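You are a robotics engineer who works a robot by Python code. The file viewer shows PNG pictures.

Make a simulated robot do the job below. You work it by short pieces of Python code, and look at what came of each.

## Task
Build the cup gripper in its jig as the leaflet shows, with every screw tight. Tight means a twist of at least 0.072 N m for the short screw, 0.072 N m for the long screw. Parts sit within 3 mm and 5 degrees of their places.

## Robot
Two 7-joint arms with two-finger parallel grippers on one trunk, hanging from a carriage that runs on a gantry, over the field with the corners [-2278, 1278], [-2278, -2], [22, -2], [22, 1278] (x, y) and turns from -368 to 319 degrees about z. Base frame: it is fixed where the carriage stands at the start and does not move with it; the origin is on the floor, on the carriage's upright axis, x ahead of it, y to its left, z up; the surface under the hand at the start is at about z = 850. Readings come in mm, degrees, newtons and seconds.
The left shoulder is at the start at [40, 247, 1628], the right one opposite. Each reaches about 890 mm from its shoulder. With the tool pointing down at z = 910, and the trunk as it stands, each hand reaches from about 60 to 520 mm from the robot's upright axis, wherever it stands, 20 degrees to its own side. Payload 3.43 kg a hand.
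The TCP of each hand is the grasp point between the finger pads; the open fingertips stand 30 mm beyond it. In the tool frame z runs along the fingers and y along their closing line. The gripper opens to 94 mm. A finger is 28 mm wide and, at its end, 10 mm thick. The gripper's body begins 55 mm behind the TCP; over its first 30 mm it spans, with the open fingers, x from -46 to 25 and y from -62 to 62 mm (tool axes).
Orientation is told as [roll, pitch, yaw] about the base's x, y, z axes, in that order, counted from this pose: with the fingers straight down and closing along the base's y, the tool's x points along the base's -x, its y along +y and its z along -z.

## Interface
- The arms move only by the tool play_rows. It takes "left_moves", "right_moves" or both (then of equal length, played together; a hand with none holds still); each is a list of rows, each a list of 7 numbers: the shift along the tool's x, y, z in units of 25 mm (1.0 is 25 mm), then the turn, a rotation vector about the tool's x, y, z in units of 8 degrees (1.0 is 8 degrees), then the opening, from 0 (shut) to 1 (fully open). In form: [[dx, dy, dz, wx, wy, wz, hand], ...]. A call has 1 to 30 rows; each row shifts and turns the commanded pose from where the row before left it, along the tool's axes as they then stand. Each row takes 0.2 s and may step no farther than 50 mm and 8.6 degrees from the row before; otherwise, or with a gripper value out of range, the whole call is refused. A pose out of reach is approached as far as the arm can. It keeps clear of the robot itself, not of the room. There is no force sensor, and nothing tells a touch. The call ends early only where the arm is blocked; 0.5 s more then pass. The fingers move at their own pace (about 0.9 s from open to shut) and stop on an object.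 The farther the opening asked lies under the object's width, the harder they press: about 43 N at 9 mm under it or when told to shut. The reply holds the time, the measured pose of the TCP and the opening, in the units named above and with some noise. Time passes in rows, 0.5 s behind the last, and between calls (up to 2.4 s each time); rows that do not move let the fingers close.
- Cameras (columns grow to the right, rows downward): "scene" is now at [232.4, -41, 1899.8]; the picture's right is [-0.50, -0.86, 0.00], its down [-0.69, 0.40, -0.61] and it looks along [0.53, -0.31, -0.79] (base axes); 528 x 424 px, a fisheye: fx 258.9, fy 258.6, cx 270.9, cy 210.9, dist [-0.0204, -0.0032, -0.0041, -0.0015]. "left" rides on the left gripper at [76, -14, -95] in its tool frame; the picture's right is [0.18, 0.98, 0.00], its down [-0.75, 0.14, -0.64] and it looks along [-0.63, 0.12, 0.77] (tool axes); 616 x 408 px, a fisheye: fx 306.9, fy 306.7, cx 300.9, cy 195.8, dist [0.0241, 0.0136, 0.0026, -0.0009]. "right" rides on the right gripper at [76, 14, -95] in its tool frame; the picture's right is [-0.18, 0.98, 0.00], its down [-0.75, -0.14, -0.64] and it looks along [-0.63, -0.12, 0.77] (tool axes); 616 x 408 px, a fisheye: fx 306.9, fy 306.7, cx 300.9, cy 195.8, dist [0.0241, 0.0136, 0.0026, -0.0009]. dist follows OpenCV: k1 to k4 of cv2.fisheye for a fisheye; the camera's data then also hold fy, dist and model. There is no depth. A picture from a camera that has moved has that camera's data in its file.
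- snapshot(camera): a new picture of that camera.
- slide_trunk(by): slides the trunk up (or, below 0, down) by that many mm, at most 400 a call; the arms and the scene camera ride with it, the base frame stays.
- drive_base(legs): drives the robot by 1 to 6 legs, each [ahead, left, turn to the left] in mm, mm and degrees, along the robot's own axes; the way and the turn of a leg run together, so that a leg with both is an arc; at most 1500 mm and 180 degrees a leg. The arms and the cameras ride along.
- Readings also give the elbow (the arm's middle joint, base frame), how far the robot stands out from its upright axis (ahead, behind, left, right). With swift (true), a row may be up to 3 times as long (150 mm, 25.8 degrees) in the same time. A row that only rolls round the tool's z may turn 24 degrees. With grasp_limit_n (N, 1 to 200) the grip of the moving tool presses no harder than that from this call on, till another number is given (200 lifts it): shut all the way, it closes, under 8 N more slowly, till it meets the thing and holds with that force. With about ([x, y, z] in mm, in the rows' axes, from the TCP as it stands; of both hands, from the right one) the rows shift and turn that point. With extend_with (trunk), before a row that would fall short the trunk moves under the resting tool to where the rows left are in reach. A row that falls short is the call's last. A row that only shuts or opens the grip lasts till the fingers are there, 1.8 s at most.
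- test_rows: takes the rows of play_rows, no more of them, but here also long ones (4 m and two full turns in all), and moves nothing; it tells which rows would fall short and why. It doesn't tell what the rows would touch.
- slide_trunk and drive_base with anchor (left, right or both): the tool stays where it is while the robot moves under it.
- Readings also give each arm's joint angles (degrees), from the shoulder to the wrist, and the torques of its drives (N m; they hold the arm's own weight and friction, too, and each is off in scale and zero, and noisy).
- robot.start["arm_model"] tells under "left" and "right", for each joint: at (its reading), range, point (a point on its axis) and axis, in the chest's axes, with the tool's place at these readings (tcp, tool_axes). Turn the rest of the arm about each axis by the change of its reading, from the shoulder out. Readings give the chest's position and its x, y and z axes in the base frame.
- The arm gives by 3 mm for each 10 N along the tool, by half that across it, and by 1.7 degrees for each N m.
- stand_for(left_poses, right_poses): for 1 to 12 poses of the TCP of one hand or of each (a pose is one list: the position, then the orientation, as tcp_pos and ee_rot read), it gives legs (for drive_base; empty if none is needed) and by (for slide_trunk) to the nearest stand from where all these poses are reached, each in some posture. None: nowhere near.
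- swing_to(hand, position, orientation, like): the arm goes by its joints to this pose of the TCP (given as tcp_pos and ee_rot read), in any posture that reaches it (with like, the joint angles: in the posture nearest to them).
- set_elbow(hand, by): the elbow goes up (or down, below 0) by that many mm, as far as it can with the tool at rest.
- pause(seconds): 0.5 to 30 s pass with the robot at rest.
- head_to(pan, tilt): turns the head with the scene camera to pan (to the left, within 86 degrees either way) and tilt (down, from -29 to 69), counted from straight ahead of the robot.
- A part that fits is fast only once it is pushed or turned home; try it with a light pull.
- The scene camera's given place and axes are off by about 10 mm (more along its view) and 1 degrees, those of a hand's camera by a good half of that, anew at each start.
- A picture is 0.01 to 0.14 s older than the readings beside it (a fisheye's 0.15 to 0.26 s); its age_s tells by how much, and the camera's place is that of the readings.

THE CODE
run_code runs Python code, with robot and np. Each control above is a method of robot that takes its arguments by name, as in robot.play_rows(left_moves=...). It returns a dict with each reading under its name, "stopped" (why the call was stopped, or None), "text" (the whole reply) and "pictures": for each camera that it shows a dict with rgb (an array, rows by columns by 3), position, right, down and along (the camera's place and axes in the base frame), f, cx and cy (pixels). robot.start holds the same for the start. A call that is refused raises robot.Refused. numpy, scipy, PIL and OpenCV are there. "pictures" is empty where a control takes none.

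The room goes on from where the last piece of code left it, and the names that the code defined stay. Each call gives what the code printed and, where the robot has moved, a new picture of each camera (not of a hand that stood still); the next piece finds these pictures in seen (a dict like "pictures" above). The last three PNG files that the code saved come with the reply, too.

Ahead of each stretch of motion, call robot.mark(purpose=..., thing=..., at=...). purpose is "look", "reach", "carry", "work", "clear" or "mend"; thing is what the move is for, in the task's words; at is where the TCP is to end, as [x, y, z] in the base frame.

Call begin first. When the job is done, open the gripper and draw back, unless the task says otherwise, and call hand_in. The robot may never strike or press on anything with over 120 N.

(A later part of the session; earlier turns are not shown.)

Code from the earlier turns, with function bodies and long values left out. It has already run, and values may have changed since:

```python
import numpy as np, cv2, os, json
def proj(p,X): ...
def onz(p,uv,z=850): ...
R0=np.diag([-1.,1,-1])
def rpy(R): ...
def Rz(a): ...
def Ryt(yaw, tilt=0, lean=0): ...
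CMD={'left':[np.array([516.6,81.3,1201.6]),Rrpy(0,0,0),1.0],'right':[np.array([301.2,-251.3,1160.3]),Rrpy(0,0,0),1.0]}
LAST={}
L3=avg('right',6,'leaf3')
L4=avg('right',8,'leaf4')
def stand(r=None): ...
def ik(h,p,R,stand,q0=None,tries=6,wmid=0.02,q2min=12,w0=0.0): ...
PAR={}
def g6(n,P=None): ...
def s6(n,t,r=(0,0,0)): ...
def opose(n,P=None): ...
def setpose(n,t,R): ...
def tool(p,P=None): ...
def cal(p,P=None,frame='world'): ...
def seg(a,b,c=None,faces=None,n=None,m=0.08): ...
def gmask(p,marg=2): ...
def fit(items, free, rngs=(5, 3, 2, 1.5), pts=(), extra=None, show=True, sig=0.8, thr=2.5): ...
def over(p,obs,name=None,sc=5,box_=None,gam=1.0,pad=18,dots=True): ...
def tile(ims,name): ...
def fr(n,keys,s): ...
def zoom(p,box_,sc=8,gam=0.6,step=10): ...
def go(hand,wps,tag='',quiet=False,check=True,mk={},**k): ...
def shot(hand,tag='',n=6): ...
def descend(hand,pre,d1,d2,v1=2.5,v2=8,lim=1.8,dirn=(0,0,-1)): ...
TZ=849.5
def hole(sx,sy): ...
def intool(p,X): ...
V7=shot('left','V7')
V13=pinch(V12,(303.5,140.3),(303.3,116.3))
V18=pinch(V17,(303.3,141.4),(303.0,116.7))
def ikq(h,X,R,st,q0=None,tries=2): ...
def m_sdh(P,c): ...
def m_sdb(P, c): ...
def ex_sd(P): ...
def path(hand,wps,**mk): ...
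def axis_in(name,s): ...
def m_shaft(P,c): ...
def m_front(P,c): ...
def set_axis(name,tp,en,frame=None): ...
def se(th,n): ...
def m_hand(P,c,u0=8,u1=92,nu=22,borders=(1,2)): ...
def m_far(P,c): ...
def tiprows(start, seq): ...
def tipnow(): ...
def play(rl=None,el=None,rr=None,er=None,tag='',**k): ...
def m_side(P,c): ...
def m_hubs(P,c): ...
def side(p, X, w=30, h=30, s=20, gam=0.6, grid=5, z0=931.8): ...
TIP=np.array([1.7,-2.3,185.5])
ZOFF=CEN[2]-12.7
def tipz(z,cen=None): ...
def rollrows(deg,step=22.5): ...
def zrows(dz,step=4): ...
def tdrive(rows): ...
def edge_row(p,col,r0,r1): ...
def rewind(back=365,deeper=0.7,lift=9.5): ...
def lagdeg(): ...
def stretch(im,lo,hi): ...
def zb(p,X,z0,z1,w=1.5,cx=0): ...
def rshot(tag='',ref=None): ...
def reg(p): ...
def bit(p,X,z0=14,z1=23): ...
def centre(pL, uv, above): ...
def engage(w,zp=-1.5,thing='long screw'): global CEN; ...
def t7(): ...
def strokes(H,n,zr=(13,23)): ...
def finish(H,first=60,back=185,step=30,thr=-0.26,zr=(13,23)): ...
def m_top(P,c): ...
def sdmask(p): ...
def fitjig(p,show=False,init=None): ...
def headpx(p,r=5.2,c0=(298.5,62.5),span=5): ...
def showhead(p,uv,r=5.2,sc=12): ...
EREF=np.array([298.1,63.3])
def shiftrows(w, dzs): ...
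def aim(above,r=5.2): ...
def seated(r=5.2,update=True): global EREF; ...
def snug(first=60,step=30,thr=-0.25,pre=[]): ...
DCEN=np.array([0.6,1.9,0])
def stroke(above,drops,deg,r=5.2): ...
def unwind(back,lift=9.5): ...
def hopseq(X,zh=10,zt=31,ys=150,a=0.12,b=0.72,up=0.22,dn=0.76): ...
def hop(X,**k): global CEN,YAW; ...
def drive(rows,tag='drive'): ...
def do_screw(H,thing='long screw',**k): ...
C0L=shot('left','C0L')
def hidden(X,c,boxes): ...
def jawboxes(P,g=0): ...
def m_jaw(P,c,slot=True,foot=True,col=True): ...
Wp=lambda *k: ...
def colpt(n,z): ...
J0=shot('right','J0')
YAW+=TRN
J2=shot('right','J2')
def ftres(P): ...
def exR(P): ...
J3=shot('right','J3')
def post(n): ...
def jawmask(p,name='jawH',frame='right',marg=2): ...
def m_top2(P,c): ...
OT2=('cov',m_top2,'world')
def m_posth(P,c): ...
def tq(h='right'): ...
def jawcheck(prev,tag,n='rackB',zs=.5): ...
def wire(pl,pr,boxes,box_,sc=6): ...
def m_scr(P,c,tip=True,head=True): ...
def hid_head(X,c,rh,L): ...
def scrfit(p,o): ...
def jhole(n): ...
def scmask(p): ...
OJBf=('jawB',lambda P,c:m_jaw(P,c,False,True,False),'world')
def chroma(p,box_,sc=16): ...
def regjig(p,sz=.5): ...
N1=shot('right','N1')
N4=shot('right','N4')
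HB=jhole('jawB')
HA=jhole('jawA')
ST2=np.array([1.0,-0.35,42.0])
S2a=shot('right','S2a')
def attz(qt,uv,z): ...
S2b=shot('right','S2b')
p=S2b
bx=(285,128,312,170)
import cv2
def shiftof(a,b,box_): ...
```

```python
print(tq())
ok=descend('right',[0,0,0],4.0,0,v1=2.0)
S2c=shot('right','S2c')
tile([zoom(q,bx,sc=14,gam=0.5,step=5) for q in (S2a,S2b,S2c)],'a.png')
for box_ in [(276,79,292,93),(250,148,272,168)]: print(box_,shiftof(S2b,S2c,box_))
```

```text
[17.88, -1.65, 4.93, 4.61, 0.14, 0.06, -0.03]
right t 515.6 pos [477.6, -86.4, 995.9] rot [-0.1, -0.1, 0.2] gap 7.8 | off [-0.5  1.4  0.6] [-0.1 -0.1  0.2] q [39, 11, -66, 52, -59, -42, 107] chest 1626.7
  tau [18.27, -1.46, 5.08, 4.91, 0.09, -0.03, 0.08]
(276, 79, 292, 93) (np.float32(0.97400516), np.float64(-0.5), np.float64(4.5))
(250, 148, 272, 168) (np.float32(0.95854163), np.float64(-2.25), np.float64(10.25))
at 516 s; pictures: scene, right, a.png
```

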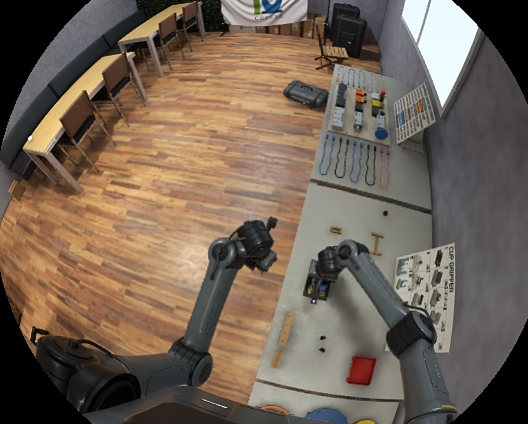

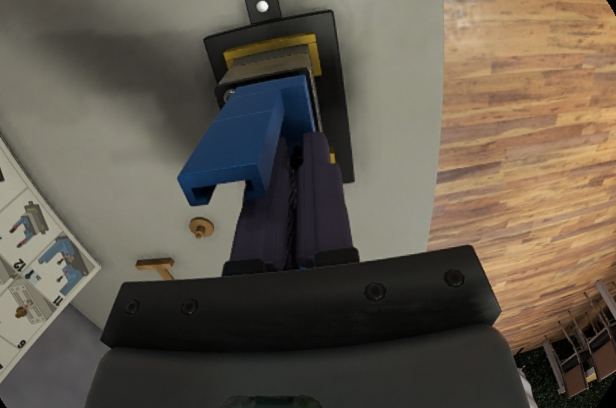

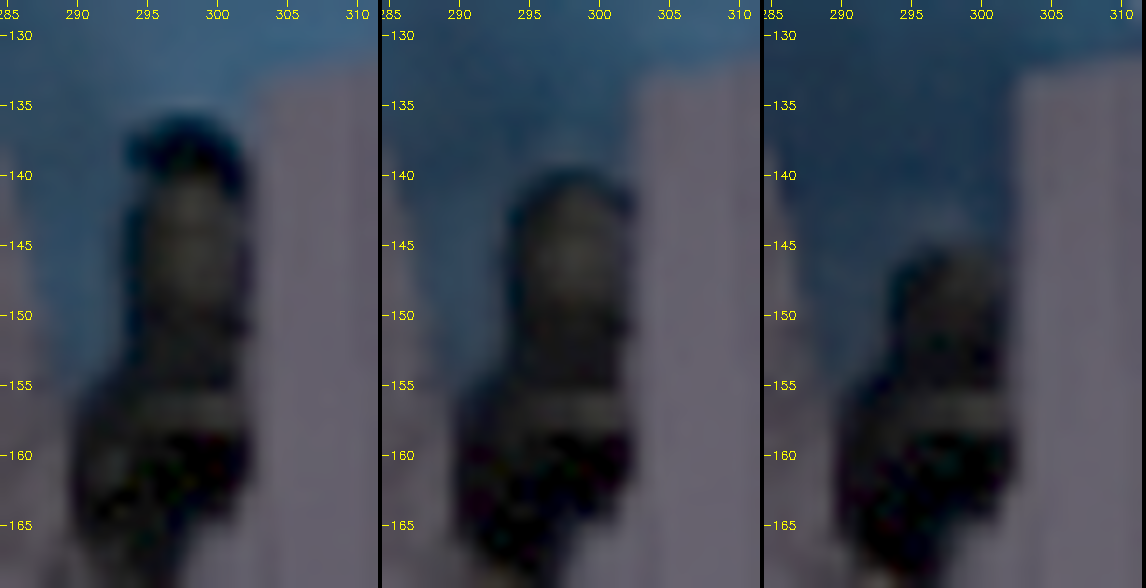

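```python
ok=descend('right',[0,0,0],5.3,0,v1=2.7)
print(ok,tq())
S2d=shot('right','S2d')
if ok:
    robot.mark(purpose='clear',thing='short screw',at=[478.1,-87.8,1014])
    c=CMD['right'][0].copy()
    go('right',[(c,None,.22)],mk=dict(settle=0),check=False)
    go('right',[(c+[0,0,24],None,.22,12)],mk=dict(settle=1),check=False)
    S2e=shot('right','S2e')
    tile([zoom(q,(280,118,320,170),sc=12,gam=0.5,step=5) for q in (S2d,S2e)],'a.png')
```

```text
right t 516.5 pos [478.2, -87.6, 990.3] rot [-0.1, -0.1, 0.2] gap 7.8 | off [0.1 0.2 0.3] [-0.1 -0.1  0.2] q [39, 10, -66, 50, -58, -42, 106] chest 1626.8
  tau [18.34, -2.0, 4.94, 4.28, 0.21, -0.03, -0.04]
True [18.34, -2.0, 4.94, 4.28, 0.21, -0.03, -0.04]
right t 517.2 pos [478.1, -87.5, 990.2] rot [-0.1, -0.1, 0.2] gap 20.8 | off [-0.   0.3  0.2] [-0.1 -0.1  0.2] q [39, 10, -66, 50, -58, -42, 106] chest 1626.7
right t 518.3 pos [477.8, -87.2, 1014.6] rot [-0.1, -0.1, 0.2] gap 20.8 | off [-0.3  0.6  0.6] [-0.1 -0.1  0.2] q [40, 13, -66, 56, -63, -43, 112] chest 1627.0
at 518 s; pictures: scene, right, a.png
```

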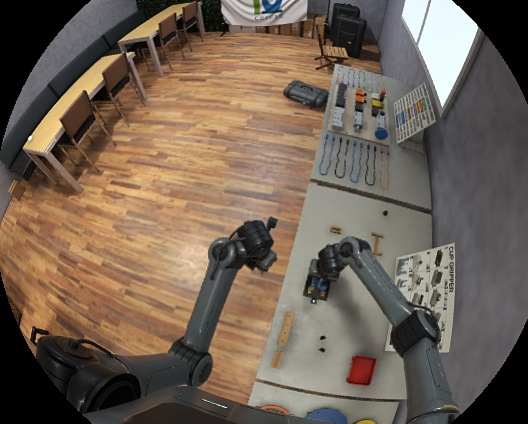

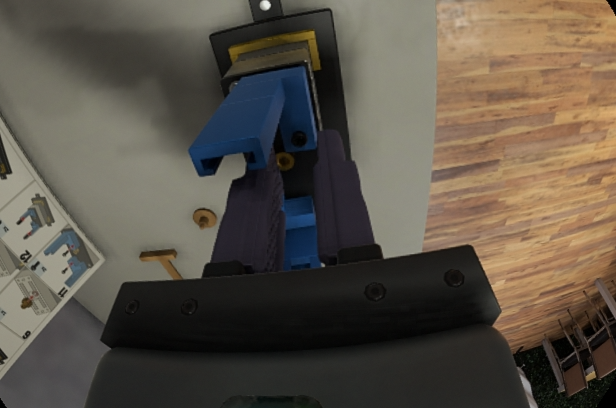

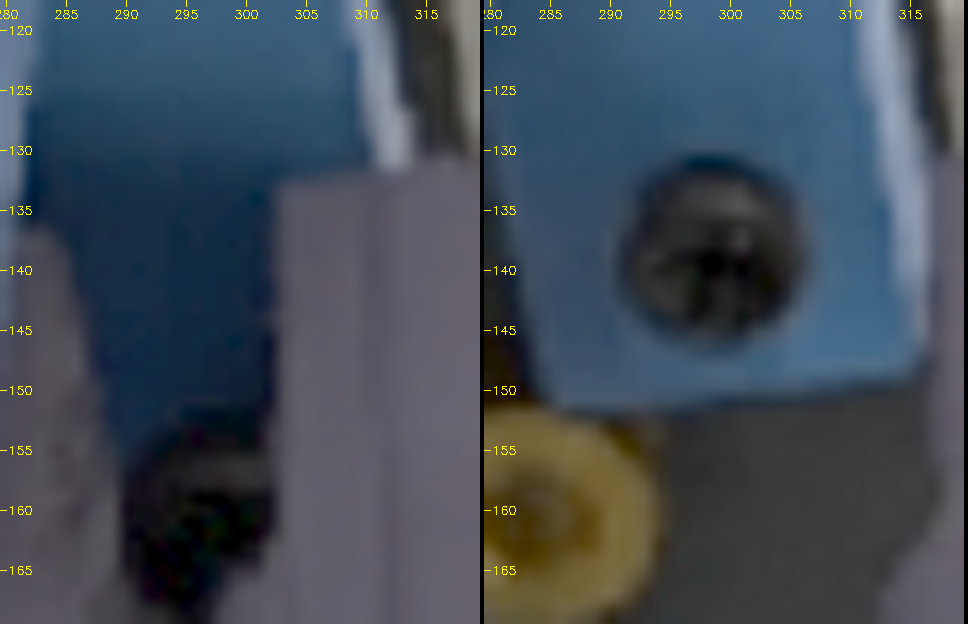

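```python
print(YAW,TIP,ZOFF,DCEN,EREF)
st0=stand()
for hd in (0,-15,-25,-35,-45):
    st=(st0[0],st0[1],hd,1627.)
    for nm,H in (('A',HA),('B',HB)):
        for zt in (26,42):
            q0=None;out=[]
            for yw in (150,60,-30,-120,-245):
                R=Ryt(yw);X=np.array([H[0],H[1],ZOFF+zt])-R@TIP
                qq=np.array([30,-5,-10,80,-20,-106,0.]) if q0 is None else q0
                q,e,m,el=ik('left',X,R,st,q0=qq,tries=1,q2min=-15,wmid=0.01);q0=q
                out.append((yw,q.round().astype(int).tolist(),round(e,1)))
            print(hd,nm,zt,out[0],out[2],out[4])
```

```text
-201.70000000000005 [  1.7  -2.3 185.5] 931.5815444892369 [0.6 1.9 0. ] [297.98  63.34]
0 A 26 (150, [45, -20, -35, 34, -55, -75, -117], np.float64(0.0)) (-30, [97, -23, -147, 71, -28, 13, -172], np.float64(85.2)) (-245, [57, -22, -56, 21, -67, -51, -134], np.float64(0.0))
0 A 42 (150, [45, -20, -33, 36, -60, -78, -113], np.float64(0.0)) (-30, [99, -23, -147, 73, -27, 15, -172], np.float64(80.7)) (-245, [61, -22, -66, 21, -73, -40, -124], np.float64(0.0))
0 B 26 (150, [25, -17, -26, 62, -56, -93, -124], np.float64(0.0)) (-30, [99, -23, -147, 81, -29, 9, -172], np.float64(67.3)) (-245, [73, -11, -109, 57, -68, -6, -85], np.float64(0.0))
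0 B 42 (150, [22, -18, -25, 68, -45, -98, -135], np.float64(0.0)) (-30, [102, -23, -147, 83, -28, 11, -172], np.float64(62.9)) (-245, [76, -10, -111, 61, -68, -4, -82], np.float64(0.0))
-15 A 26 (150, [29, -11, -14, 61, -59, -93, -119], np.float64(0.0)) (-30, [97, -12, -147, 79, -35, 9, -172], np.float64(65.1)) (-245, [107, -23, -147, 133, -84, -84, -172], np.float64(500.9))
-15 A 42 (150, [26, -13, -11, 66, -54, -98, -126], np.float64(0.0)) (-30, [99, -12, -147, 80, -35, 10, -172], np.float64(61.8)) (-245, [109, -23, -147, 134, -84, -85, -172], np.float64(495.2))
-15 B 26 (150, [13, -11, -14, 82, -42, -100, -137], np.float64(0.0)) (-30, [99, -11, -147, 89, -36, 4, -172], np.float64(49.8)) (-245, [107, -23, -147, 139, -84, -83, -172], np.float64(485.5))
-15 B 42 (150, [12, -11, -15, 85, -36, -103, -142], np.float64(0.0)) (-30, [101, -11, -147, 91, -35, 6, -172], np.float64(46.6)) (-245, [109, -23, -147, 141, -84, -85, -172], np.float64(479.7))
-25 A 26 (150, [19, -9, -3, 77, -49, -100, -131], np.float64(0.0)) (-30, [97, -1, -147, 86, -38, 5, -172], np.float64(55.7)) (-245, [110, -23, -147, 142, -84, -72, -172], np.float64(479.0))
-25 A 42 (150, [18, -10, -3, 81, -43, -102, -137], np.float64(0.0)) (-30, [100, 0, -147, 88, -38, 6, -172], np.float64(53.2)) (-245, [111, -23, -147, 143, -84, -73, -172], np.float64(473.2))
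-25 B 26 (150, [7, -8, -6, 92, -38, -103, -141], np.float64(0.0)) (-30, [99, 1, -147, 96, -38, 0, -172], np.float64(41.8)) (-245, [107, -23, -147, 144, -84, -72, -172], np.float64(461.5))
-25 B 42 (150, [6, -9, -7, 95, -33, -105, -145], np.float64(0.0)) (-30, [101, 1, -147, 98, -38, 1, -172], np.float64(39.3)) (-245, [108, -23, -147, 144, -84, -73, -172], np.float64(456.0))
-35 A 26 (150, [11, -7, 7, 89, -43, -102, -138], np.float64(0.0)) (-30, [98, 11, -147, 93, -40, 0, -172], np.float64(49.2)) (-245, [108, -23, -147, 144, -84, -61, -172], np.float64(457.3))
-35 A 42 (150, [11, -8, 6, 92, -38, -105, -143], np.float64(0.0)) (-30, [100, 12, -147, 95, -40, 0, -172], np.float64(47.4)) (-245, [109, -23, -147, 144, -84, -61, -172], np.float64(452.1))
-35 B 26 (150, [0, -8, 3, 101, -35, -103, -144], np.float64(0.0)) (-30, [98, 13, -147, 103, -41, -6, -172], np.float64(36.2)) (-245, [104, -23, -147, 144, -84, -60, -172], np.float64(439.3))
-35 B 42 (150, [0, -8, 3, 104, -30, -106, -148], np.float64(0.0)) (-30, [101, 14, -147, 105, -41, -5, -172], np.float64(34.2)) (-245, [105, -23, -147, 144, -84, -61, -172], np.float64(434.6))
-45 A 26 (150, [5, -8, 17, 98, -40, -104, -143], np.float64(0.0)) (-30, [98, 25, -147, 100, -43, -6, -172], np.float64(45.7)) (-245, [104, -23, -147, 144, -84, -49, -172], np.float64(438.5))
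-45 A 42 (150, [5, -8, 17, 101, -35, -106, -147], np.float64(0.0)) (-30, [100, 25, -147, 103, -44, -6, -172], np.float64(44.3)) (-245, [105, -23, -147, 144, -84, -49, -172], np.float64(433.9))
-45 B 26 (150, [-6, -9, 14, 109, -32, -103, -148], np.float64(0.0)) (-30, [97, 27, -147, 109, -43, -12, -172], np.float64(33.3)) (-245, [100, -23, -147, 144, -84, -49, -172], np.float64(419.2))
-45 B 42 (150, [-6, -9, 13, 112, -28, -106, -152], np.float64(0.0)) (-30, [100, 28, -147, 112, -44, -11, -172], np.float64(31.7)) (-245, [101, -23, -147, 144, -84, -49, -172], np.float64(415.0))
at 518 s; pictures: none, as the robot has not moved
```

```python
def sweep(H,zt,hd,yaws):
    st=(st0[0],st0[1],hd,1627.);res={}
    for seq in (np.arange(-50,yaws[0]+1,10),np.arange(-50,yaws[1]-1,-10)):
        q0=np.array([15,-5,0,85,0,-106,0.])
        for yw in seq:
            R=Ryt(yw);X=np.array([H[0],H[1],ZOFF+zt])-R@TIP
            q,e,m,el=ik('left',X,R,st,q0=q0,tries=1,q2min=-15,wmid=0.01,w0=0.002);q0=q
            res[int(yw)]=(q.round().astype(int).tolist(),round(float(e),1))
    ok=[k for k in sorted(res) if res[k][1]<0.5]
    return min(ok),max(ok),res[-50],res[max(ok)][0],res[min(ok)][0]
for hd in (0,-15,-25,-35):
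    for nm,H,zt in (('long',hole(1,1),0),('long',hole(-1,-1),0),('A',HA,27),('A',HA,42),('B',HB,27),('B',HB,42)):
        print(hd,nm,zt,sweep(H,zt,hd,(200,-290)))
```

```text
0 long 0 (-260, 150, ([39, -19, -28, 38, -25, -80, 8], 0.0), [33, -23, -28, 43, 16, -82, 170], [53, -19, -44, 19, -55, -59, -168])
0 long 0 (-290, 160, ([20, -17, -38, 64, -13, -90, 4], 0.0), [20, -23, -45, 59, 47, -88, 163], [64, -15, -101, 49, -70, -16, -136])
0 A 27 (-280, 140, ([35, -21, -30, 47, -25, -86, 11], 0.0), [30, -23, -33, 51, 11, -88, 169], [57, -22, -55, 21, -67, -52, -168])
0 A 42 (-290, 140, ([33, -21, -29, 51, -22, -90, 8], 0.0), [30, -23, -34, 54, 16, -91, 165], [62, -23, -69, 21, -73, -37, -168])
0 B 27 (-290, 180, ([20, -15, -35, 70, -6, -95, -6], 0.0), [24, -22, -43, 58, 64, -92, 164], [41, -13, -42, 49, -84, -72, -166])
0 B 42 (-280, 190, ([20, -16, -36, 72, -2, -97, -10], 0.0), [27, -22, -46, 58, 71, -95, 170], [32, -19, -22, 54, -81, -94, -171])
-15 long 0 (-290, 200, ([24, -8, -17, 65, -14, -91, -2], 0.0), [31, -22, -13, 50, 68, -78, 170], [67, 6, -96, 51, -69, -13, -140])
-15 long 0 (-290, 190, ([13, -8, -31, 80, -2, -95, -1], 0.0), [20, -15, -41, 66, 77, -93, 172], [23, -11, -18, 65, -82, -93, -172])
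-15 A 27 (-290, 200, ([23, -10, -22, 71, -6, -95, -5], 0.0), [31, -21, -26, 53, 76, -87, 172], [40, -6, -27, 50, -84, -77, -167])
-15 A 42 (-280, 200, ([23, -10, -23, 73, -2, -98, -8], 0.0), [32, -18, -32, 54, 79, -93, 172], [33, -12, -9, 56, -80, -95, -171])
-15 B 27 (-270, 190, ([13, -6, -26, 85, 1, -99, -9], 0.0), [25, -5, -48, 72, 80, -105, 172], [18, -16, -3, 75, -75, -105, -172])
-15 B 42 (-270, 180, ([13, -6, -27, 87, 3, -102, -10], 0.0), [24, -3, -49, 77, 72, -108, 171], [18, -20, 2, 76, -80, -110, -172])
-25 long 0 (-280, 200, ([16, -3, -10, 77, -7, -94, -8], 0.0), [26, -10, -18, 63, 77, -89, 168], [28, 0, -4, 62, -81, -89, -171])
-25 long 0 (-280, 180, ([7, -3, -24, 89, 1, -97, -2], 0.0), [17, -2, -43, 79, 75, -101, 172], [13, -12, -2, 79, -78, -101, -172])
-25 A 27 (-280, 190, ([16, -5, -16, 82, 0, -98, -8], 0.0), [26, -4, -35, 69, 76, -101, 172], [25, -11, 6, 67, -84, -103, -172])
-25 A 42 (-270, 190, ([16, -5, -16, 84, 2, -101, -10], 0.0), [29, -1, -41, 70, 81, -108, 172], [23, -14, 9, 73, -76, -107, -172])
-25 B 27 (-270, 180, ([7, -2, -19, 94, 2, -101, -8], 0.0), [20, 7, -46, 85, 77, -110, 172], [13, -20, 14, 84, -83, -112, -172])
-25 B 42 (-260, 170, ([7, -2, -19, 96, 3, -104, -9], 0.0), [19, 8, -45, 89, 68, -110, 171], [11, -19, 10, 89, -71, -111, -172])
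-35 long 0 (-270, 200, ([9, 0, -1, 87, -3, -96, -12], 0.0), [20, 3, -22, 74, 83, -100, 172], [18, -5, 19, 76, -80, -100, -172])
-35 long 0 (-270, 170, ([0, 0, -15, 98, 3, -98, -2], 0.0), [11, 7, -39, 90, 72, -103, 171], [5, -12, 8, 91, -70, -103, -172])
-35 A 27 (-270, 180, ([9, -1, -7, 91, 2, -101, -9], 0.0), [19, 7, -32, 82, 73, -107, 172], [19, -14, 23, 81, -82, -110, -172])
-35 A 42 (-260, 180, ([10, -1, -8, 93, 3, -103, -10], 0.0), [22, 11, -38, 84, 77, -112, 172], [16, -15, 20, 86, -70, -110, -172])
-35 B 27 (-260, 170, ([0, 1, -10, 102, 3, -102, -9], 0.0), [11, 14, -37, 96, 70, -109, 172], [7, -19, 21, 96, -74, -111, -172])
-35 B 42 (-250, 170, ([0, 1, -10, 104, 4, -105, -9], 0.0), [15, 18, -43, 98, 75, -114, 172], [4, -17, 16, 101, -60, -110, -172])
at 518 s; pictures: none, as the robot has not moved
```

```python
ims=[]
C=np.array([250,-174,875.])
for nm in ['J0','J1','J2','J3','V6','V7','V12','V13','V17','V18','C0L','N1','N2','N4','M1','M2']:
    q=globals()[nm];qc=cal(q)
    uv=[proj(qc,[272,-171,880]),proj(qc,[225,-177,880])]
    print(nm,q['id'],q.get('cam'),qc['position'].round(),np.round(uv).tolist(),g6(q['id'])[0].round(1))
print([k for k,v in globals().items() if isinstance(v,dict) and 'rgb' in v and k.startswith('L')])
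```

```text
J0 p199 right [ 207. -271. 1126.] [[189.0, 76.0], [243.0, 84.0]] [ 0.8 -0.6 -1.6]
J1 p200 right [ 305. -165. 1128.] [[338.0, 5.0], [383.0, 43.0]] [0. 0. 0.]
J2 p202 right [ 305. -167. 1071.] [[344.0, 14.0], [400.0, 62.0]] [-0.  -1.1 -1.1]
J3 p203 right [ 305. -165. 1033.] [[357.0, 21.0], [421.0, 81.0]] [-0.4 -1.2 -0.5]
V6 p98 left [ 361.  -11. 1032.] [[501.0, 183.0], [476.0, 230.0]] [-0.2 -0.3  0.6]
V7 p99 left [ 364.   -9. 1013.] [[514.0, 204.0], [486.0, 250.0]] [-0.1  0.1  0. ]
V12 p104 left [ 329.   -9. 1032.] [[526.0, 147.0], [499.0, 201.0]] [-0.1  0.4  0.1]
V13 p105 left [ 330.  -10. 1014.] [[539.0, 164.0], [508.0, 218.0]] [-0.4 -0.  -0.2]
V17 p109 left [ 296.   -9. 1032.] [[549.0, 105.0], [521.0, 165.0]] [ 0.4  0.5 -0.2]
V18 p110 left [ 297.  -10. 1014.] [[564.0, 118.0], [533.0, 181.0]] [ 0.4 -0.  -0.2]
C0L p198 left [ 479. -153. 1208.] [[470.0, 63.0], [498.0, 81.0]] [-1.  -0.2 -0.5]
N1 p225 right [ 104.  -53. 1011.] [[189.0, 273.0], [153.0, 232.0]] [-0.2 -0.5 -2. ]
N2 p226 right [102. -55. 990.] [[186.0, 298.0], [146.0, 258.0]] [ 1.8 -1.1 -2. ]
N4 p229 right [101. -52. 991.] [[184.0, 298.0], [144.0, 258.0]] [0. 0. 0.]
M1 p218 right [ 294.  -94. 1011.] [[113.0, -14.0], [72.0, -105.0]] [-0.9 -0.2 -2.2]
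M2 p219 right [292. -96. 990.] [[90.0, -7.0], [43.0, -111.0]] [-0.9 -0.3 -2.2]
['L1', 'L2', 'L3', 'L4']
at 518 s; pictures: none, as the robot has not moved
```

```python
def padzoom(nm,X,h=34,sc=7,gam=0.45):
    q=globals()[nm];u,v=proj(cal(q),X);u=int(np.clip(u,h,615-h));v=int(np.clip(v,h,407-h));return zoom(q,(u-h,v-h,u+h,v+h),sc=sc,gam=gam)
P1=[272,-171,875];P2=[225,-177,875]
tile([padzoom('J0',P1),padzoom('J0',P2),padzoom('J3',P2,40,6)],'a.png')
tile([padzoom('V7',P1),padzoom('V18',P1),padzoom('V18',P2)],'b.png')
tile([padzoom('N4',P1),padzoom('N4',P2,40,6),padzoom('C0L',P1)],'c.png')
```

```text
at 518 s; pictures: a.png, b.png, c.png
```

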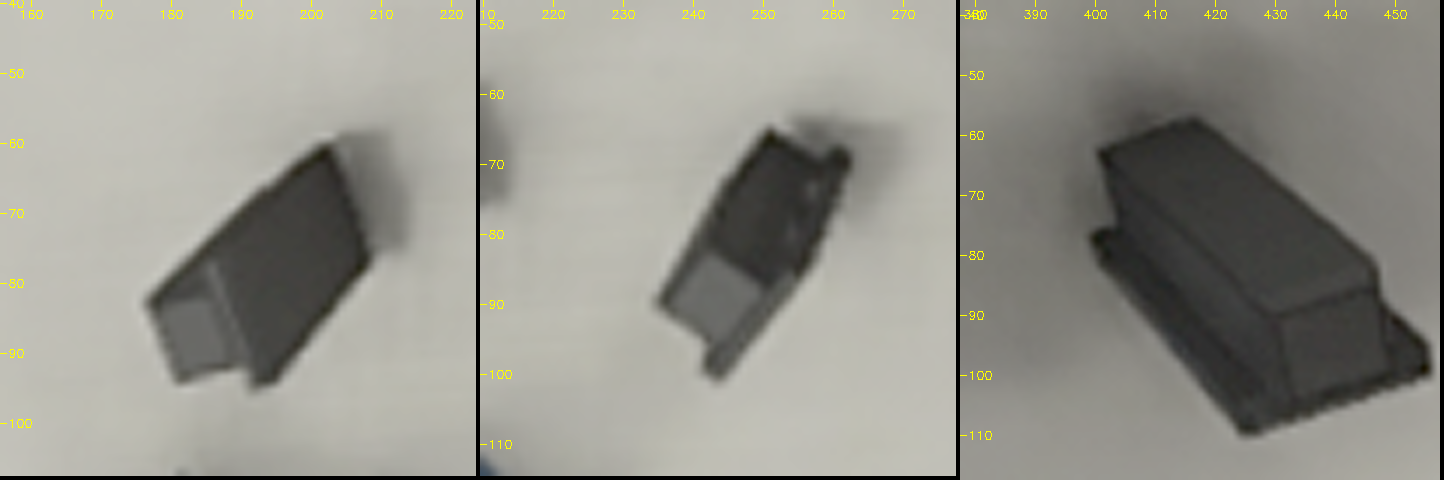

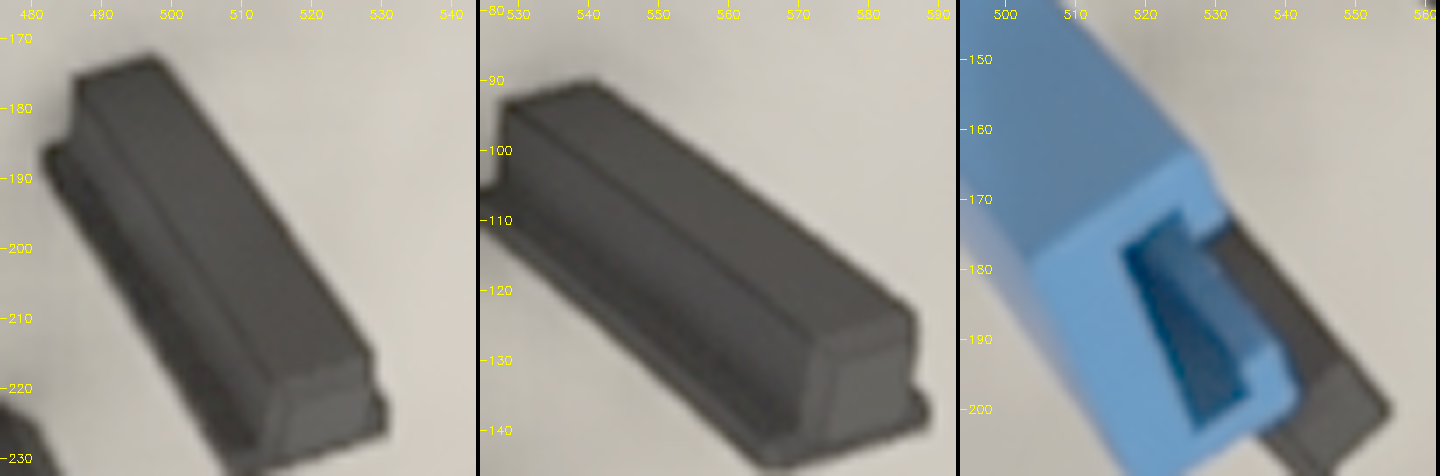

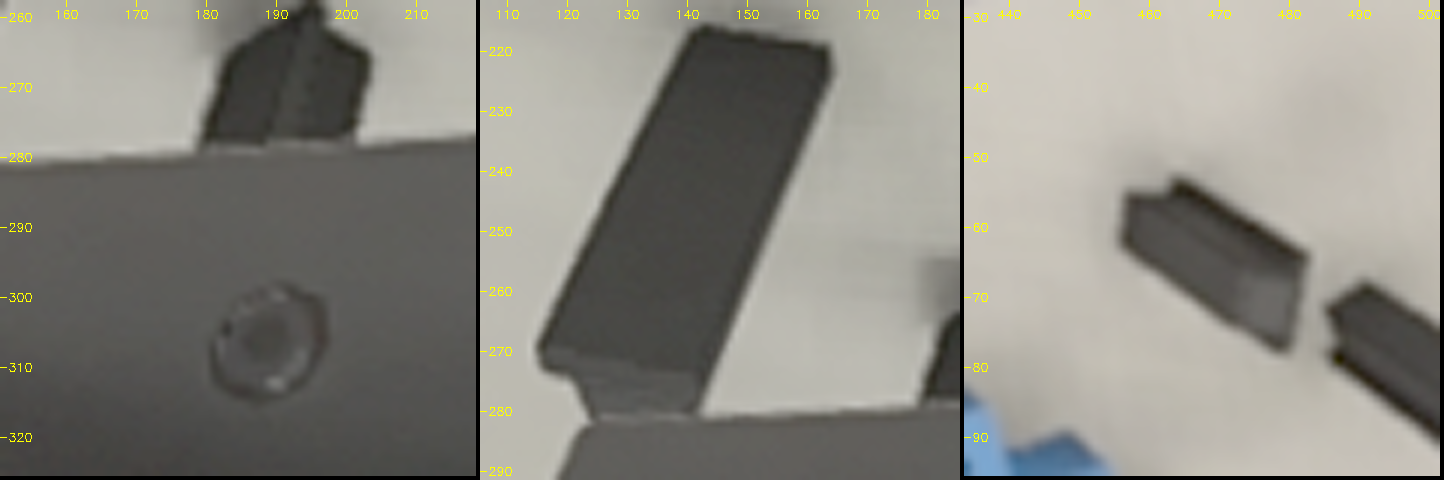

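```python
for nm in ['L1','L2','L3','L4']:
    q=globals()[nm];print(nm,q.get('id'),q.get('cam'),np.round(q['position']))
tile([cv2.resize(globals()[nm]['rgb'],None,fx=1.2,fy=1.2) for nm in ['L1','L2']],'a.png')
tile([cv2.resize(globals()[nm]['rgb'],None,fx=1.2,fy=1.2) for nm in ['L3','L4']],'b.png')
```

```text
L1 p6 right [ 492. -282. 1106.]
L2 p7 right [ 415. -400. 1146.]
L3 p8 right [ 566. -314.  995.]
L4 p9 right [ 369. -320.  994.]
at 518 s; pictures: a.png, b.png
```

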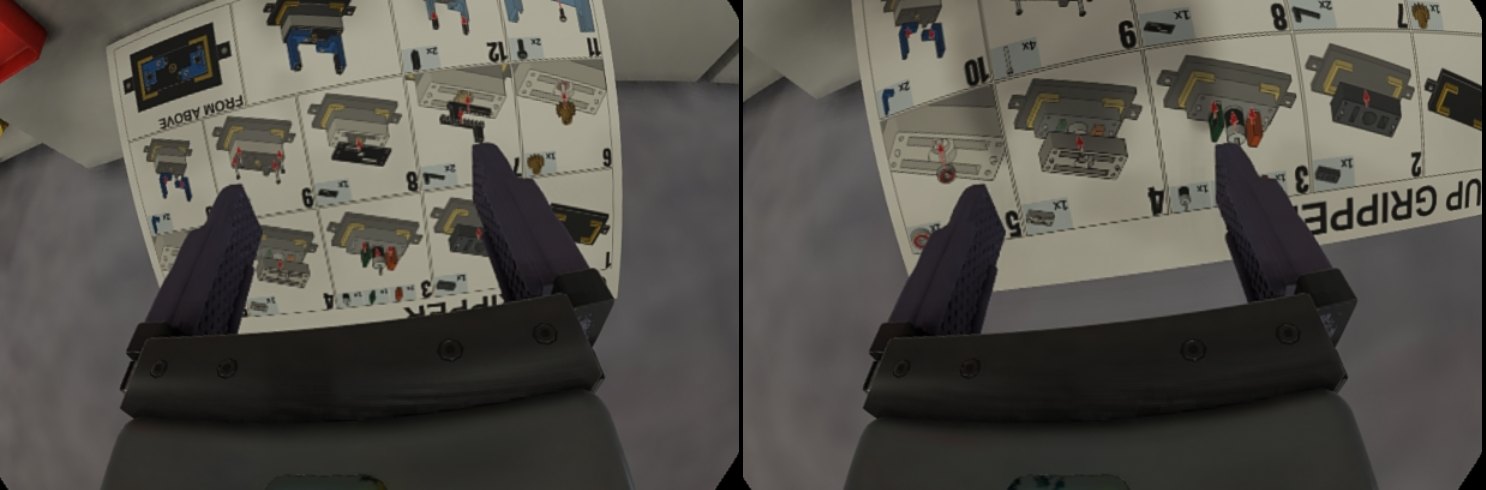

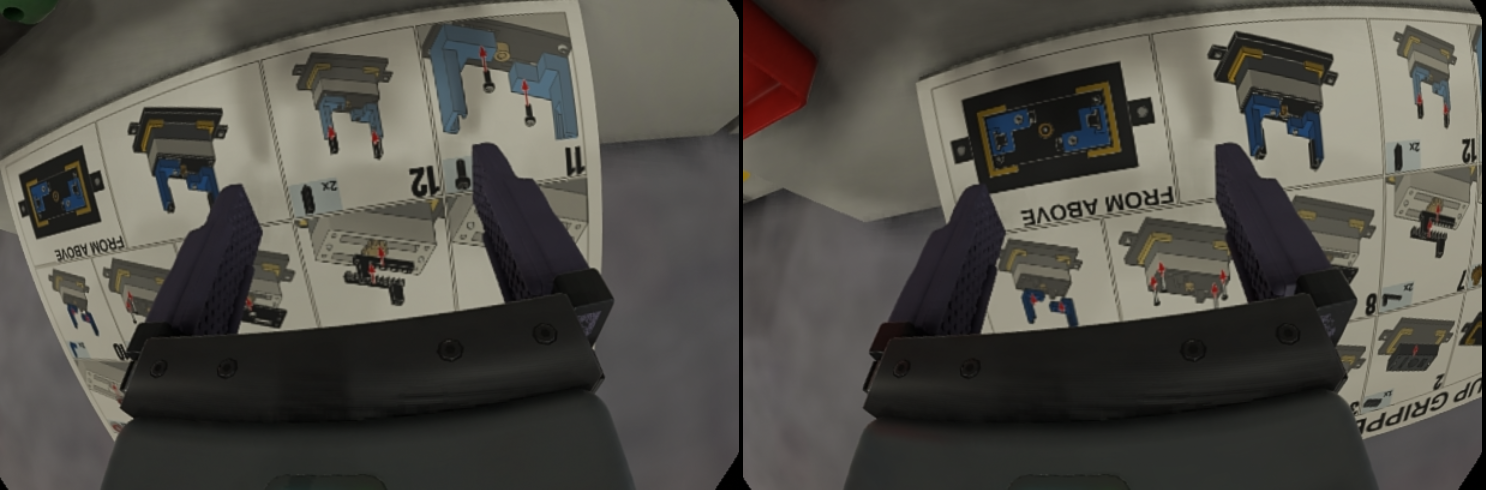

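```python
def crop(q,b,sc,gam=0.6,flip=True):
    a=q['rgb'][b[1]:b[3],b[0]:b[2]]
    a=cv2.resize(a,None,fx=sc,fy=sc,interpolation=cv2.INTER_CUBIC);a=(255*(a/255.)**gam).astype(np.uint8)
    return np.ascontiguousarray(a[::-1,::-1]) if flip else a
tile([crop(L3,(225,35,370,190),5),crop(L3,(340,10,490,165),5)],'a.png')
tile([crop(L4,(375,15,500,150),6),crop(L4,(175,45,345,165),4.5)],'b.png')
```

```text
at 518 s; pictures: a.png, b.png
```

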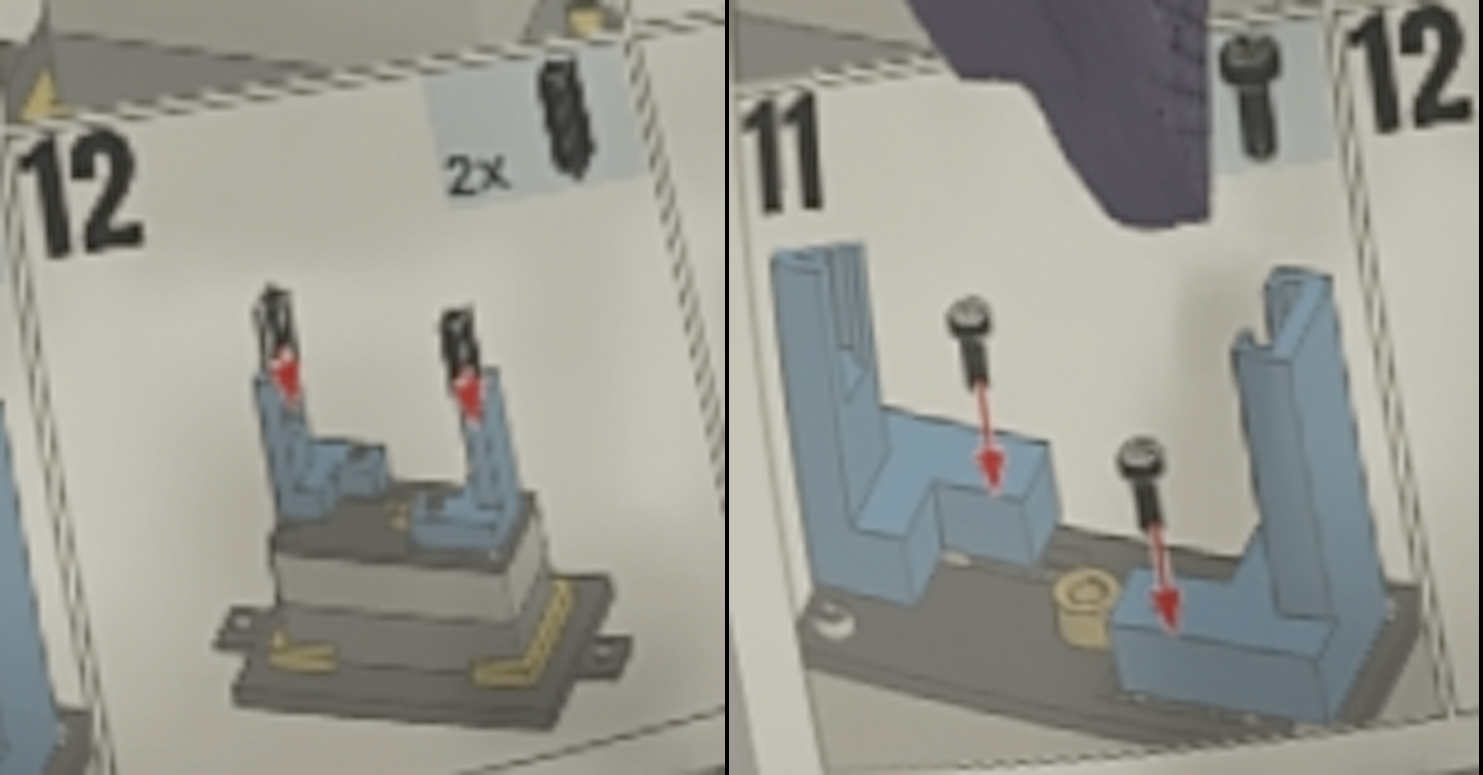

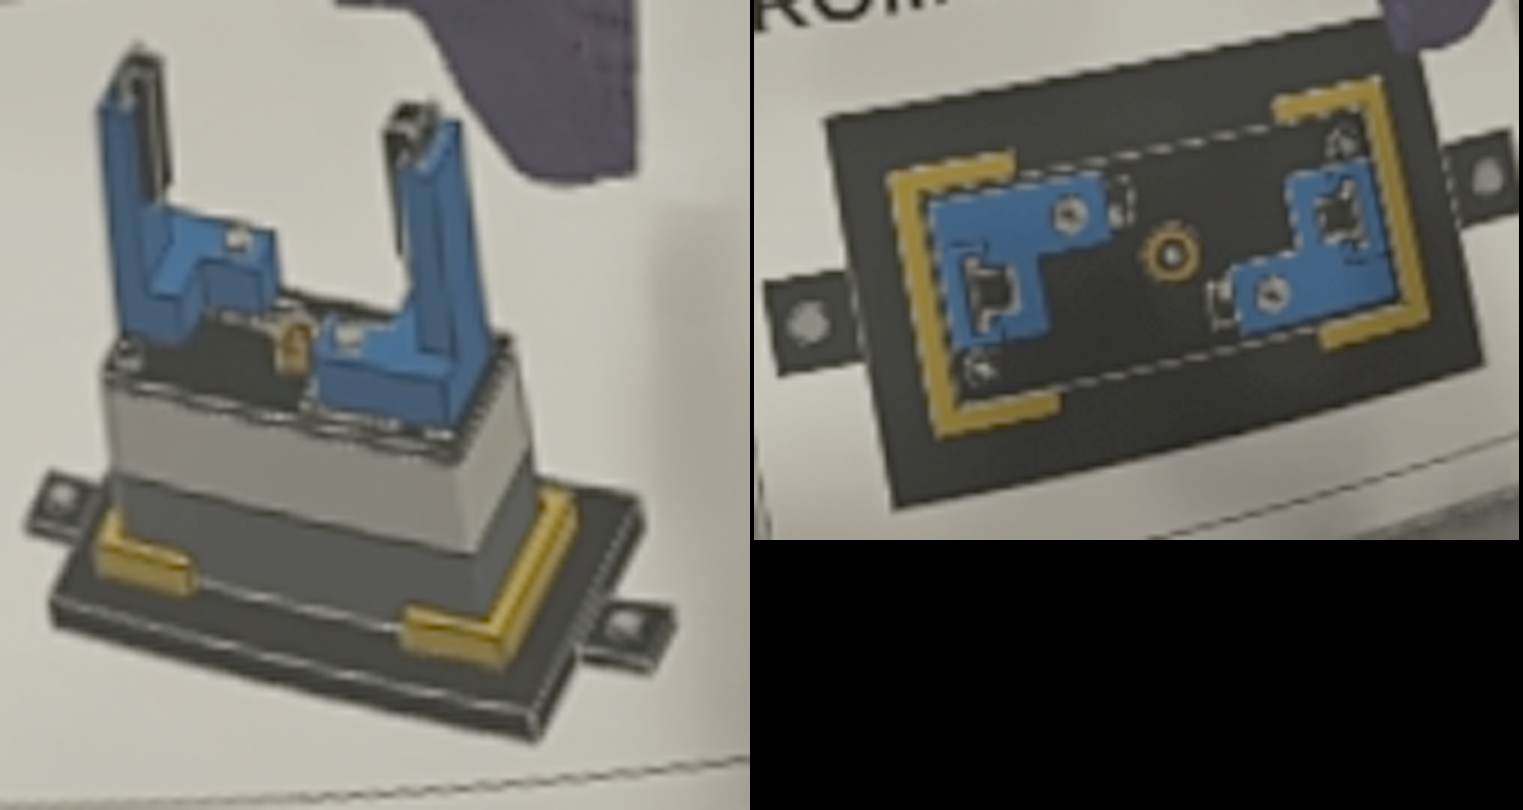

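```python
PAR.update({'D.ft':3.,'D.fw':9.,'D.bw':5.2,'D.d':11.,'D.H':46.})
def padboxes(P):
    D=lambda k:P['D.'+k]
    return [((-D('ft'),-D('fw'),0),(0,D('fw'),D('H'))),((-D('d'),-D('bw'),0),(0,D('bw'),D('H')))]
def m_pad(P,c,top=True,bot=True,ver=True,z0=0,z1=None):
    D=lambda k:P['D.'+k];ft,fw,bw,d,H=[D(k) for k in 'ft fw bw d H'.split()];E=[]
    L=[(0,-fw),(0,fw),(-ft,fw),(-ft,bw),(-d,bw),(-d,-bw),(-ft,-bw),(-ft,-fw)]
    for i,(a,b,n) in enumerate(zip(L,L[1:]+L[:1],(7,2,2,4,5,4,2,2))):
        if top: E.append(seg((*a,H),(*b,H),n=n,m=.15 if n>2 else .35))
        if bot: E.append(seg((*a,0),(*b,0),n=n,m=.15 if n>2 else .35))
        if ver and i not in(3,6): E.append(seg((*a,z0),(*a,z1 or H),n=10,m=.07))
    B=padboxes(P);return [(X,T,v&~hidden(X,c,B)) for X,T,v in E]
q=cal(J0)
for nm,pts in (('pad1',[(186,77),(193,95),(177,83),(181,94)]),('pad2',[(256,86),(244,100),(235,89),(242,82)])):
    X=np.array([onz(q,u,896) for u in pts]);f=(X[0]+X[1])/2;b=(X[2]+X[3])/2;dx=f-b;yaw=np.degrees(np.arctan2(dx[1],dx[0]))
    print(nm,X.round(1),yaw,np.linalg.norm(dx),np.linalg.norm(X[0]-X[1]),np.linalg.norm(X[2]-X[3]))
    setpose(nm,[f[0],f[1],TZ],Rz(yaw))
OP1=('pad1',m_pad,'world');OP2=('pad2',m_pad,'world')
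def pov(q,ob,h=40,sc=6,gam=.5):
    t,R=opose(ob[0]);u,v=proj(cal(q),t+R@[-5,0,23]);u=int(np.clip(u,h,615-h));v=int(np.clip(v,h,407-h));return over(q,[ob],sc=sc,box_=(u-h,v-h,u+h,v+h),gam=gam)
tile([pov(J0,OP1),pov(V7,OP1),pov(V18,OP1)],'a.png')
tile([pov(J0,OP2),pov(J3,OP2),pov(N4,OP2)],'b.png')
```

```text
pad1 [[ 270.2 -176.3  896. ]
 [ 261.9 -162.4  896. ]
 [ 276.9 -169.4  896. ]
 [ 272.2 -160.6  896. ]] -152.95053114679072 9.570034090590022 16.24302932339595 9.971192364746042
pad2 [[ 213.7 -184.1  896. ]
 [ 219.9 -169.7  896. ]
 [ 229.1 -176.8  896. ]
 [ 225.1 -184.1  896. ]] 160.72637563321302 10.9394589071133 15.67945016709616 8.320994989134537
at 518 s; pictures: a.png, b.png
```

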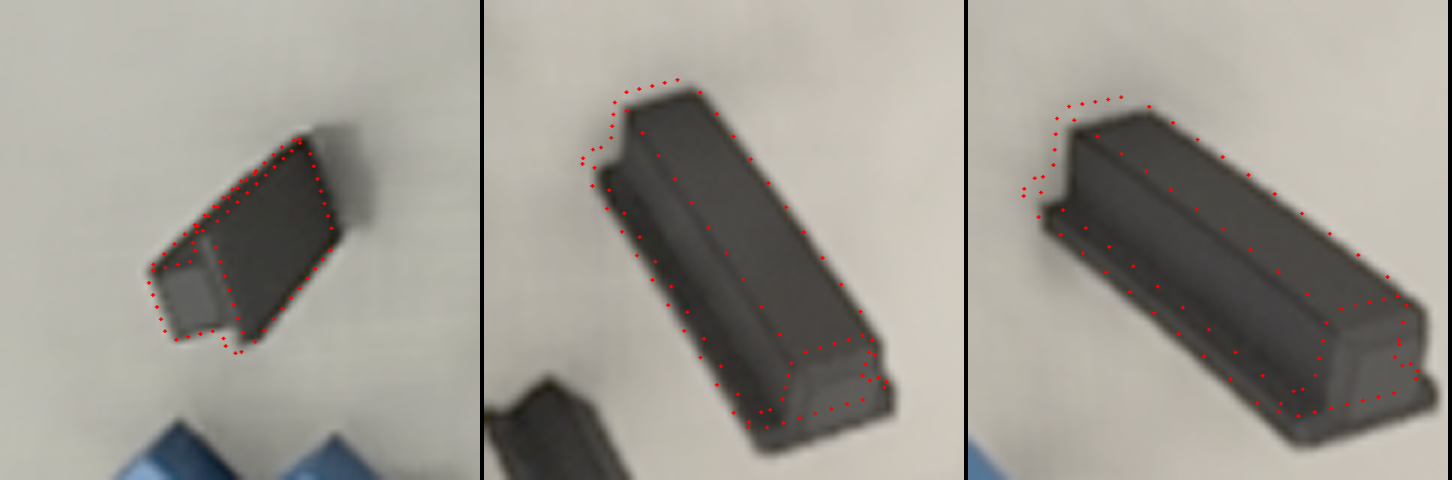

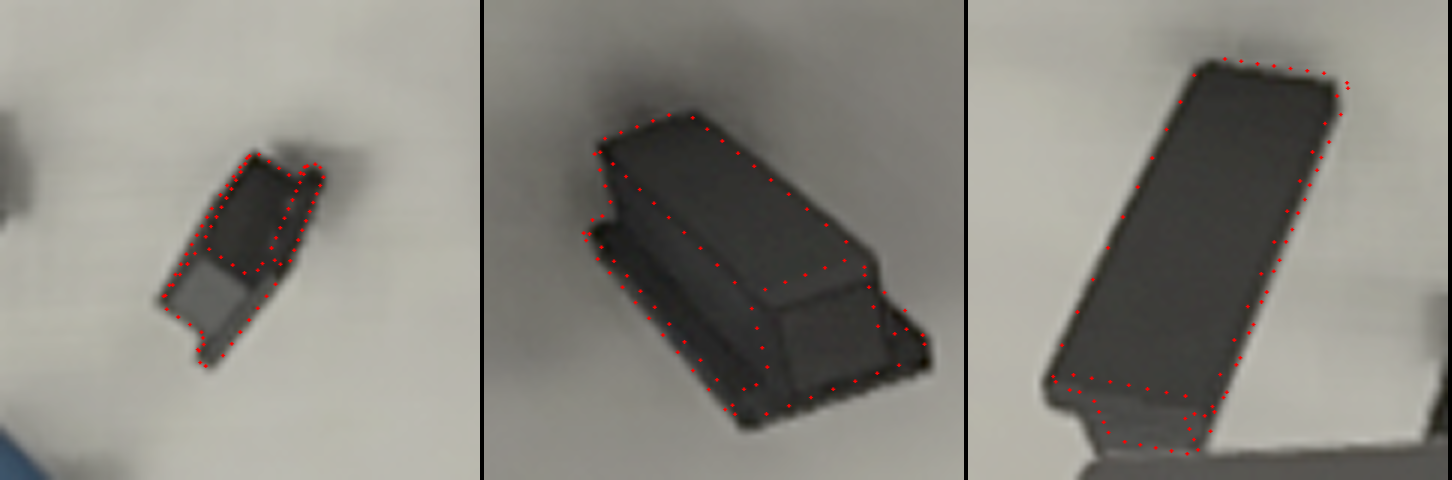

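```python
def pmask(q,obs=()):
    q=dict(q);q['mask']=gmask(q);return q
keepP={k:v for k,v in PAR.items()}
views=[(J0,[OP1,OP2]),(J2,[OP1,OP2]),(J3,[OP2]),(V7,[OP1]),(V13,[OP1]),(V18,[OP1]),(N4,[OP2]),(N1,[OP2]),(C0L,[OP1,OP2])]
views=[(pmask(q),o) for q,o in views]
free={**fr('pad1','xy',4),**fr('pad1','c',8),**fr('pad2','xy',4),**fr('pad2','c',8),'D.ft':1,'D.fw':1.5,'D.bw':1.5,'D.d':2,'D.H':4}
for q,o in views:
    for k in 'xyz': free[q['id']+'.'+k]=(PAR.get(q['id']+'.'+k,0),0.8)
fit(views,free,rngs=(5,4,3,2,1.5))
tile([pov(J0,OP1),pov(V7,OP1),pov(V18,OP1)],'a.png')
tile([pov(J0,OP2),pov(J3,OP2),pov(N4,OP2)],'b.png')
for n in('pad1','pad2'): t,R=opose(n);print(n,t.round(1),rpy(R@R0.T) if 0 else np.degrees(np.arctan2(R[1,0],R[0,0])))
```

```text
p199:pad1 n75 0.44; p199:pad2 n68 0.31; p202:pad1 n75 0.20; p202:pad2 n64 0.20; p203:pad2 n57 0.12; p99:pad1 n65 0.18; p105:pad1 n63 0.10; p110:pad1 n69 0.26; p229:pad2 n50 0.18; p225:pad2 n77 0.14; p198:pad1 n80 0.22; p198:pad2 n72 0.28;
  pad1 x=265.08(0.31) y=-170.93(0.32) c=-150.37(0.70)
  pad2 x=216.70(0.32) y=-177.35(0.33) c=156.50(0.63)
  D ft=0.15(0.11) fw=9.52(0.07) bw=5.56(0.08) d=11.31(0.13) H=47.95(0.21)
  p199 0.76 -0.59 -1.93
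  p202 0.32 -1.25 -0.86
  p203 -0.25 -1.64 -0.62
  p99 -0.22 0.67 -0.49
  p105 -0.37 0.71 -0.97
  p110 0.36 0.63 -0.89
  p229 -0.48 -0.60 -0.26
  p225 -0.46 -1.43 -1.72
  p198 -0.50 -0.08 -0.52
pad1 [ 265.1 -170.9  849.5] -150.3740442122761
pad2 [ 216.7 -177.3  849.5] 156.5022097210589
at 518 s; pictures: a.png, b.png
```

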